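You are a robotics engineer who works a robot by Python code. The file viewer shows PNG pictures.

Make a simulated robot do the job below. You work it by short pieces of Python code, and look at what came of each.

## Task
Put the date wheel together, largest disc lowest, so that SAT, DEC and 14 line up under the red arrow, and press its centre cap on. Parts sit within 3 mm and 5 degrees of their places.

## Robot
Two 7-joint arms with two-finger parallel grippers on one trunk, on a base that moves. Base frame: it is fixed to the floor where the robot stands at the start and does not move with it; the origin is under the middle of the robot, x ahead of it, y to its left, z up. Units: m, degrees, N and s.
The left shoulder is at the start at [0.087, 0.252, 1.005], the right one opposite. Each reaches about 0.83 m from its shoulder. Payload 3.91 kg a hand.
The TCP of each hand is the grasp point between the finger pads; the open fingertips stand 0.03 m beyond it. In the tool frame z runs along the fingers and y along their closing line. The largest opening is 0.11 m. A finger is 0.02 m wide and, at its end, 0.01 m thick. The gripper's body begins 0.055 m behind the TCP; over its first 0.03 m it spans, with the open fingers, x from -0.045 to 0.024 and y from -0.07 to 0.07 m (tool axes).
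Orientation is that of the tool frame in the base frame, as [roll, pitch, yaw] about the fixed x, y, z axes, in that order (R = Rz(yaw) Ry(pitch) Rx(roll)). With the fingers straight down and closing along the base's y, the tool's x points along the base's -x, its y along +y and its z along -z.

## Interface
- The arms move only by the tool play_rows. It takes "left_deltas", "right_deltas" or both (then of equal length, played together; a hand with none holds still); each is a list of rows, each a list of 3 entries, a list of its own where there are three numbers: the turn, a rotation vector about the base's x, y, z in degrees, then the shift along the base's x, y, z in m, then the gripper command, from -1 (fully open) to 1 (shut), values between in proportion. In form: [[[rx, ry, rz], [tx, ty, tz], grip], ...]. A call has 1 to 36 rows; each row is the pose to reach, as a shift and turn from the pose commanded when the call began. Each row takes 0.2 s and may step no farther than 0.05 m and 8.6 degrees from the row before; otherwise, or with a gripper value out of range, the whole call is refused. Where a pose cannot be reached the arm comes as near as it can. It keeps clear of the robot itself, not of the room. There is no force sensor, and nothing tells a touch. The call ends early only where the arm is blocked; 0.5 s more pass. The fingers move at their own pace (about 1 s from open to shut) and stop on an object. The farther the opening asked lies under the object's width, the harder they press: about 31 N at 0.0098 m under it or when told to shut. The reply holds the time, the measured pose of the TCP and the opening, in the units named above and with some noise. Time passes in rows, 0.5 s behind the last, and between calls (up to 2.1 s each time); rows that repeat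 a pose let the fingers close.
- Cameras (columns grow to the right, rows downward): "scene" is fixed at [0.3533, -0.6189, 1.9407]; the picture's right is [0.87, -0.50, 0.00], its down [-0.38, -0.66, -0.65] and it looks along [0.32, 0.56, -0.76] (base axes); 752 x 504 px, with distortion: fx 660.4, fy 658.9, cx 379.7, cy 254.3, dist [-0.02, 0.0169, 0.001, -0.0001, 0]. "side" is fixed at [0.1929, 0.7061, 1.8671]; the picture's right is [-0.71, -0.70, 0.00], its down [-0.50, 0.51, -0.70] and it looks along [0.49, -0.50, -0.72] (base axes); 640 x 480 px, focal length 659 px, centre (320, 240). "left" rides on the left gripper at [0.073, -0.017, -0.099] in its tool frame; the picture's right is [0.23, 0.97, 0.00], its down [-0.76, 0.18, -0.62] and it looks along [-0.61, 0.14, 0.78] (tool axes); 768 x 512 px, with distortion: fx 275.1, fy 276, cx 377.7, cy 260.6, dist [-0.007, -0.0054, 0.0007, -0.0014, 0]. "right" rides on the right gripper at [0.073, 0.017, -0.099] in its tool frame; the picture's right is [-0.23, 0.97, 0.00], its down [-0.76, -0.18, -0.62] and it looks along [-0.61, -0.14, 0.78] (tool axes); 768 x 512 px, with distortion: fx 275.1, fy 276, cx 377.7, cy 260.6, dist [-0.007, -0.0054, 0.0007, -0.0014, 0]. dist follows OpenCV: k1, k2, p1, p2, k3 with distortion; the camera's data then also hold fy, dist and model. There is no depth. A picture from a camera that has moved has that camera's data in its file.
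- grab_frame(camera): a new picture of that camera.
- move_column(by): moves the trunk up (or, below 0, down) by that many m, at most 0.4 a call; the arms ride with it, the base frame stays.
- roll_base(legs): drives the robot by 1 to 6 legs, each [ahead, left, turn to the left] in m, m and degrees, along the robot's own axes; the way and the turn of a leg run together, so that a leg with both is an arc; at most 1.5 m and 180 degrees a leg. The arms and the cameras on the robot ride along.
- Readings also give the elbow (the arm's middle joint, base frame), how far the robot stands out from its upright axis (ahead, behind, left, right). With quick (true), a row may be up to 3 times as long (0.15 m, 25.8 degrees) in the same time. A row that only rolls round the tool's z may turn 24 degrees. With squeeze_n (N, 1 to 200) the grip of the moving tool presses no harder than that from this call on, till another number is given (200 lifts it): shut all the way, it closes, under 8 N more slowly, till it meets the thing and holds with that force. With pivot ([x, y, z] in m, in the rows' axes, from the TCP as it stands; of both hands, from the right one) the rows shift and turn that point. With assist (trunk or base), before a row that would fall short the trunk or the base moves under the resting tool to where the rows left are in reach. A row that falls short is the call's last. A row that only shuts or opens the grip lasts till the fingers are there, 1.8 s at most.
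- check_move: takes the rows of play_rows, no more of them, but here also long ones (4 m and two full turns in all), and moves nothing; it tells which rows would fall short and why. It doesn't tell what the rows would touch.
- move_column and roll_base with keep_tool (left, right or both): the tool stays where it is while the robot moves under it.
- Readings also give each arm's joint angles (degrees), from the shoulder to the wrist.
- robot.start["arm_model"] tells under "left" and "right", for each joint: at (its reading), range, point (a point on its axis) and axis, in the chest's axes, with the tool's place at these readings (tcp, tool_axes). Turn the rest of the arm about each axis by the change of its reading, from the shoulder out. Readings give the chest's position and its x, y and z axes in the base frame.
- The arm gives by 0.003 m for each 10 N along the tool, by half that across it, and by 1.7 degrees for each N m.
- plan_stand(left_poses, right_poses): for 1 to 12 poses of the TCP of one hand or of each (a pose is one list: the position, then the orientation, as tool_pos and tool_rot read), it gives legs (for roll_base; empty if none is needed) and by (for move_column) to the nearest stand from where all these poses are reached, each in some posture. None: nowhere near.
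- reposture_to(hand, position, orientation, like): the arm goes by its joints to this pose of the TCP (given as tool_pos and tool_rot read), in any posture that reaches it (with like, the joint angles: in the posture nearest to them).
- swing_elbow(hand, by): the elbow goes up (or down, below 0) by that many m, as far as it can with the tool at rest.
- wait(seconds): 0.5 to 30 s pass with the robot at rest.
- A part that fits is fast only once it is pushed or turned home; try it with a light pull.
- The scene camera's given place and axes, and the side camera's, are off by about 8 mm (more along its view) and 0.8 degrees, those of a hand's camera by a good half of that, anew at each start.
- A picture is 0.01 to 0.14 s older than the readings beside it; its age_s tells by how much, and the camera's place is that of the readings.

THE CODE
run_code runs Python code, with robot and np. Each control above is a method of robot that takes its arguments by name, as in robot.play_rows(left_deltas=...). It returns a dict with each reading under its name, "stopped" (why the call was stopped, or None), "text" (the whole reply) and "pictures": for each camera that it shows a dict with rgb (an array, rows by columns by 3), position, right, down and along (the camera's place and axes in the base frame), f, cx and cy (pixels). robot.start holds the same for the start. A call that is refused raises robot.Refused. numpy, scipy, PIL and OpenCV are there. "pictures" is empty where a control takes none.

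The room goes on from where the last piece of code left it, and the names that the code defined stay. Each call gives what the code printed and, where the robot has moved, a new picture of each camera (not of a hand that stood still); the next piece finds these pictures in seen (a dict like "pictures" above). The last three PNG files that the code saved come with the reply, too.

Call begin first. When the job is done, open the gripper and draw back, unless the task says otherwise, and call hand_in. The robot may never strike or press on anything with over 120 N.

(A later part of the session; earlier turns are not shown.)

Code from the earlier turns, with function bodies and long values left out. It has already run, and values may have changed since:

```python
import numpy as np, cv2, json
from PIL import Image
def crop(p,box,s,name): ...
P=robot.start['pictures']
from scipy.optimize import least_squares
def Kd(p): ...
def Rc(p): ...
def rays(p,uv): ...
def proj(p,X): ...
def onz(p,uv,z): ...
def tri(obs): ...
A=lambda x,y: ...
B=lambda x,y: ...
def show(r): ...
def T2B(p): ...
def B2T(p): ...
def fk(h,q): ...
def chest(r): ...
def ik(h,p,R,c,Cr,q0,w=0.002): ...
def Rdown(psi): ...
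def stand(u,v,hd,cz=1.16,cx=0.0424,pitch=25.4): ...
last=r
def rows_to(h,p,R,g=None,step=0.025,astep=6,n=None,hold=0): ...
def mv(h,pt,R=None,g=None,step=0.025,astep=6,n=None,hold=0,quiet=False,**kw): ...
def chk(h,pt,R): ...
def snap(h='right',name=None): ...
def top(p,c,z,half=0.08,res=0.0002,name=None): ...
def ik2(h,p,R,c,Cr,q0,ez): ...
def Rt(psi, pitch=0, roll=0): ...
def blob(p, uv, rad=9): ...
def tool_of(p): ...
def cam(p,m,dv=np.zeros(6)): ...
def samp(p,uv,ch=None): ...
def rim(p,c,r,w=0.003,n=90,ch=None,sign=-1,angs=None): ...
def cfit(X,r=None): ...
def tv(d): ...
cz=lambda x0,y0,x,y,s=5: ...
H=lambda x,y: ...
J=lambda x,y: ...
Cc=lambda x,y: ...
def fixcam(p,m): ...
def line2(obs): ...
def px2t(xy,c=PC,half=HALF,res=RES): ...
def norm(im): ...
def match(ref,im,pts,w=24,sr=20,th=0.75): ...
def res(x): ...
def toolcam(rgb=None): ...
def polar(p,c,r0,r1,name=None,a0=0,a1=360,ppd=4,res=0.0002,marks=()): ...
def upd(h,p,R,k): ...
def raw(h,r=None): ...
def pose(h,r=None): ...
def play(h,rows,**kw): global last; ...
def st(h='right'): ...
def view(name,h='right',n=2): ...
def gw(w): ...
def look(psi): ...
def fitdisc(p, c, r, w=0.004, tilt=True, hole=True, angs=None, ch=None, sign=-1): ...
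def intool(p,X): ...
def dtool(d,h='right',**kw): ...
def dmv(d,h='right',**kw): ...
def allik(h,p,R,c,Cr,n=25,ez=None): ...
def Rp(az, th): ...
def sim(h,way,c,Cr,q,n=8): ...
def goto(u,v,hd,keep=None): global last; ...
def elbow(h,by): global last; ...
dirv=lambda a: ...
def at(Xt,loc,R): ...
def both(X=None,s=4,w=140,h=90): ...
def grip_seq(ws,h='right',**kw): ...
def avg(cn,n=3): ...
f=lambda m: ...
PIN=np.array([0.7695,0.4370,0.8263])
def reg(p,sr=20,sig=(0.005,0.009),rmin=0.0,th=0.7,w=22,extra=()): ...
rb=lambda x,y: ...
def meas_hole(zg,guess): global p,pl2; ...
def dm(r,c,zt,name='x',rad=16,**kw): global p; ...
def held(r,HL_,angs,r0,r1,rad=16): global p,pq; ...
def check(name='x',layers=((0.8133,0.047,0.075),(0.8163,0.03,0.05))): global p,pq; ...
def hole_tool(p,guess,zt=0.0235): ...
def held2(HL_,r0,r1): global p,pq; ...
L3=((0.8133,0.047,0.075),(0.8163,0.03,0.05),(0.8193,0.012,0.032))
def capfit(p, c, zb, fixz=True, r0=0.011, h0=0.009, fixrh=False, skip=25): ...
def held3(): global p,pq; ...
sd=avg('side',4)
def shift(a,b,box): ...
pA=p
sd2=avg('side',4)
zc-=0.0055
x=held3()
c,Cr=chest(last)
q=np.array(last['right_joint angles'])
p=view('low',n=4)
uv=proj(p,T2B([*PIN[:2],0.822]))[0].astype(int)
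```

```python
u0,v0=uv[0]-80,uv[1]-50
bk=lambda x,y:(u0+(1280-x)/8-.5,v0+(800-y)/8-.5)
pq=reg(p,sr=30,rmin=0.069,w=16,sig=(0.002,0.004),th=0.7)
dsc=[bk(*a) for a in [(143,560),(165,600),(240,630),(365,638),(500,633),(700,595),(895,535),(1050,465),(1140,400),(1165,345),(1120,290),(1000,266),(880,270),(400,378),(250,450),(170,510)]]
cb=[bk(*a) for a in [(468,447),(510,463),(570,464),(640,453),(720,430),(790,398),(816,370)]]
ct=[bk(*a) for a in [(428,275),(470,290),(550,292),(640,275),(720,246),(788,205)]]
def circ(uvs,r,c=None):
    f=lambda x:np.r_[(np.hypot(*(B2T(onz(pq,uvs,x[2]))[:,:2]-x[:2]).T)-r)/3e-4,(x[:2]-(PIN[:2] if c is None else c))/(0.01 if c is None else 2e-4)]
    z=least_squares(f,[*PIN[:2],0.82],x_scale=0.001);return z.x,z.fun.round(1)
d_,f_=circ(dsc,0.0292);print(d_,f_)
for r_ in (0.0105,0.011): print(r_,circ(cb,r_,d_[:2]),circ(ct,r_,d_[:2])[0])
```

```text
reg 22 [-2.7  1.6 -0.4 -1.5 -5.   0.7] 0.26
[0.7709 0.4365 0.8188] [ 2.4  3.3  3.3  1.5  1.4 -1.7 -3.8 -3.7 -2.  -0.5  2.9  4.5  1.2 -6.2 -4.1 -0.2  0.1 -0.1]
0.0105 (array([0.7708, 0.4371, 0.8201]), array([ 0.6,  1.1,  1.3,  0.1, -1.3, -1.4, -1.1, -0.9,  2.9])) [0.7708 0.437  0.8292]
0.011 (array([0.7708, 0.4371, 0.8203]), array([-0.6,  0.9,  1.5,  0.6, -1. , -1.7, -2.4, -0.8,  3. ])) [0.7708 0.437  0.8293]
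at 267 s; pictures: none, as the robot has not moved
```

```python
dmv([0,0,0.03],step=0.01)
mv('right',[0.765,0.44,0.91],Rt(-75,28),astep=5);print(last['right_joint angles'])
if B2T(last['right_elbow'])[0]<0.79:
    mv('right',[0.768,0.46,0.89],Rt(-60,0),astep=5,g=-1,hold=3)
    check('fin2',layers=L3)
    mv('right',[0.72,0.48,0.97],Rt(-60,0))
    mv('right',[0.52,0.52,1.05],Rt(-40,0),hold=2)
sc=avg('scene');sd=avg('side')
Image.fromarray(np.vstack([P['scene']['rgb'][170:380,130:540],sc['rgb'][170:380,130:540]])).resize((1025,1050)).save('c.png')
```

```text
right est [0.7661 0.4369 0.8976] raw [0.7665 0.4358 0.8982] z [0.769 0.358] psi -65.2 w 0.0897 elb [0.648 0.371 1.307] q67 [68.5, 0.3] stop None
right est [0.7647 0.4396 0.9103] raw [0.7639 0.4383 0.9111] z [0.453 0.121] psi -75.0 w 0.0897 elb [0.642 0.306 1.366] q67 [26.3, -39.3] stop None
[15.6, 137.9, -56.3, 125.4, -121.3, 26.3, -39.3]
right est [0.7679 0.4598 0.8895] raw [0.7677 0.459  0.8879] z [-0.  0.] psi -60.0 w 0.1097 elb [0.716 0.245 1.297] q67 [42.2, -127.0] stop None
reg 29 [-1.3  1.4 -0.4  1.6 -0.7  1.7] 0.25
right est [0.7197 0.4796 0.9698] raw [0.7195 0.4793 0.9696] z [0.001 0.   ] psi -60.0 w 0.1097 elb [0.691 0.229 1.339] q67 [50.9, -120.9] stop None
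right est [0.519  0.5196 1.0498] raw [0.518  0.5192 1.0496] z [-0.002 -0.   ] psi -40.1 w 0.1097 elb [0.658 0.275 1.364] q67 [63.2, -104.8] stop None
at 276 s; pictures: scene, right, side, b.png, a.png, c.png
```

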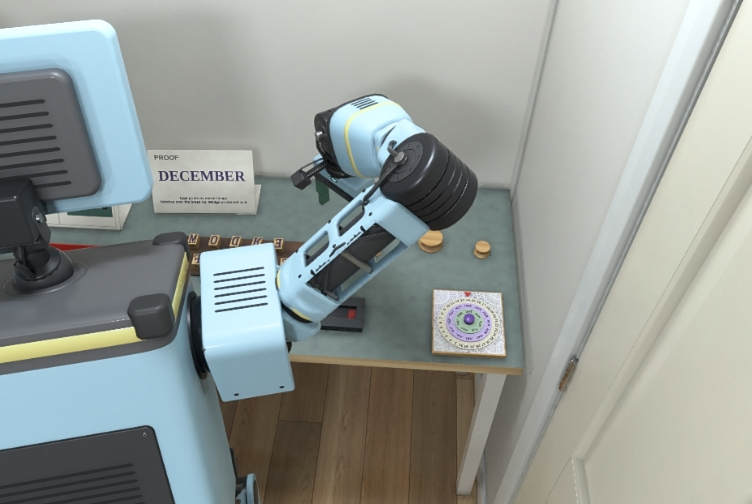

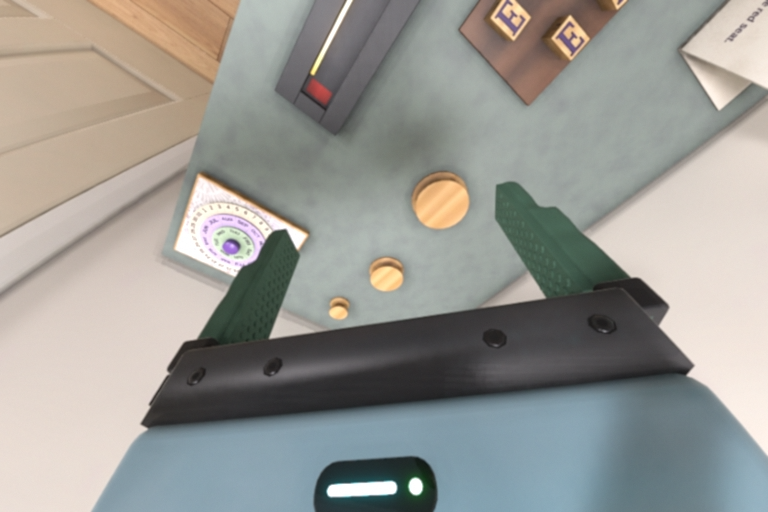

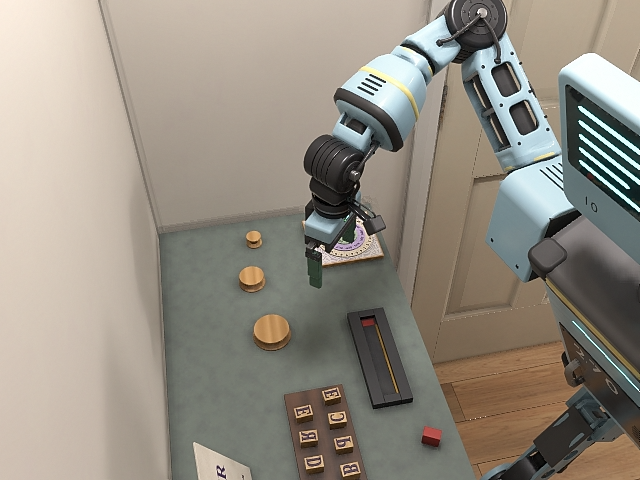

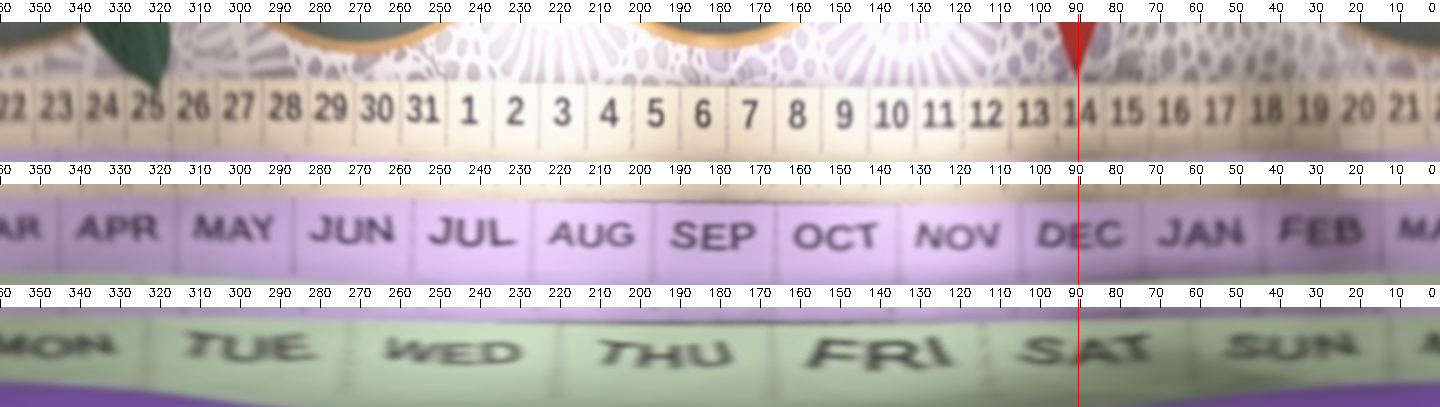

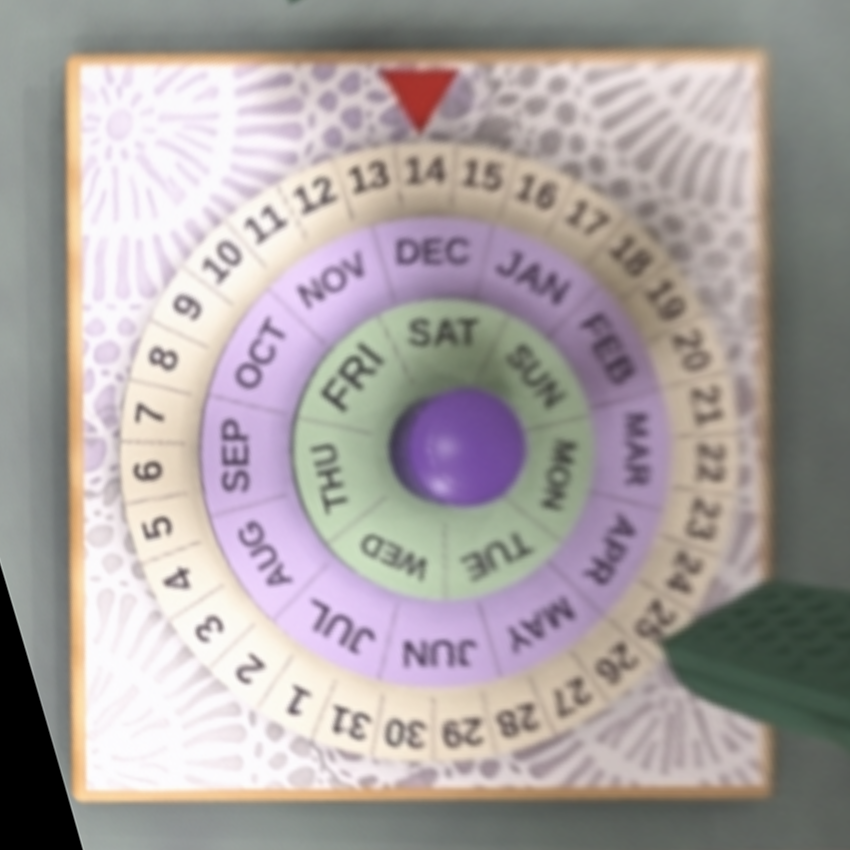

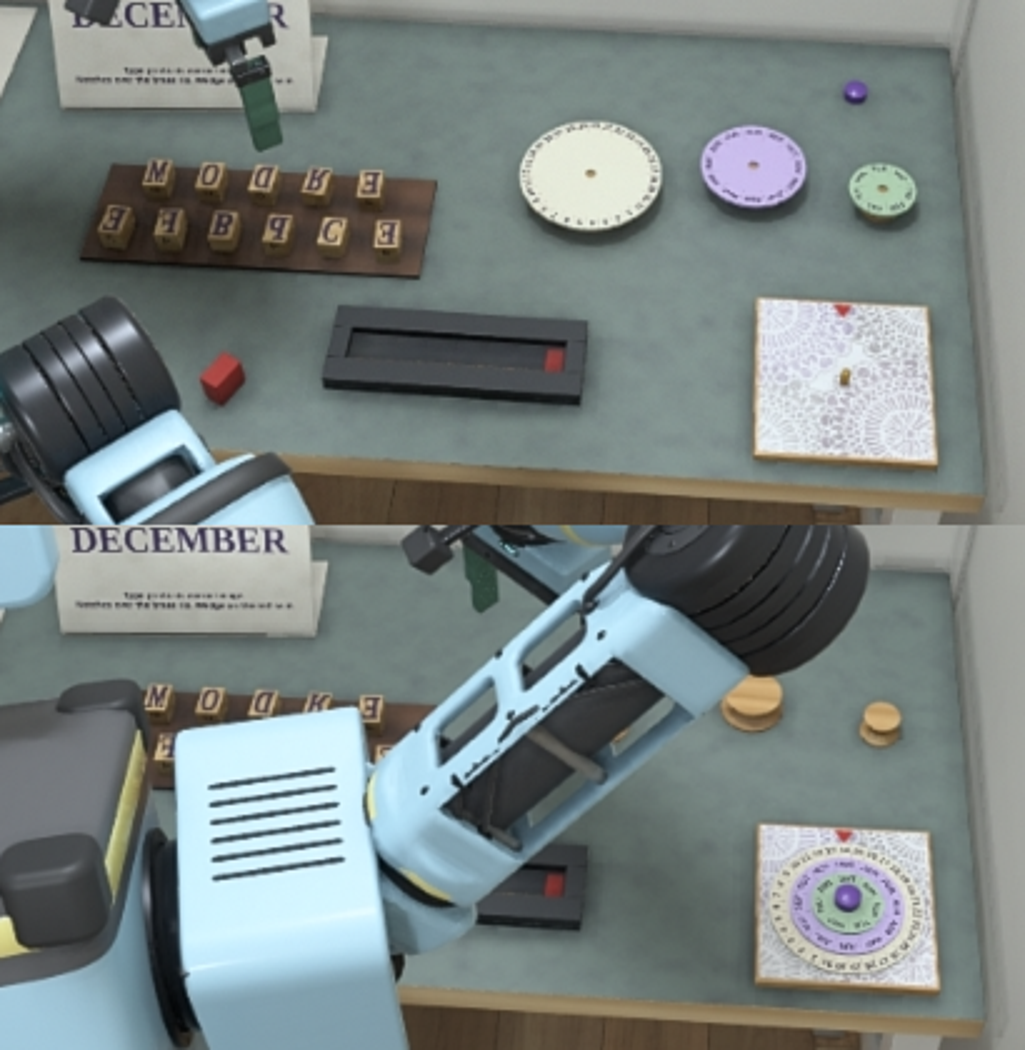

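Request:
hand_in()

```text
Handed in.
```

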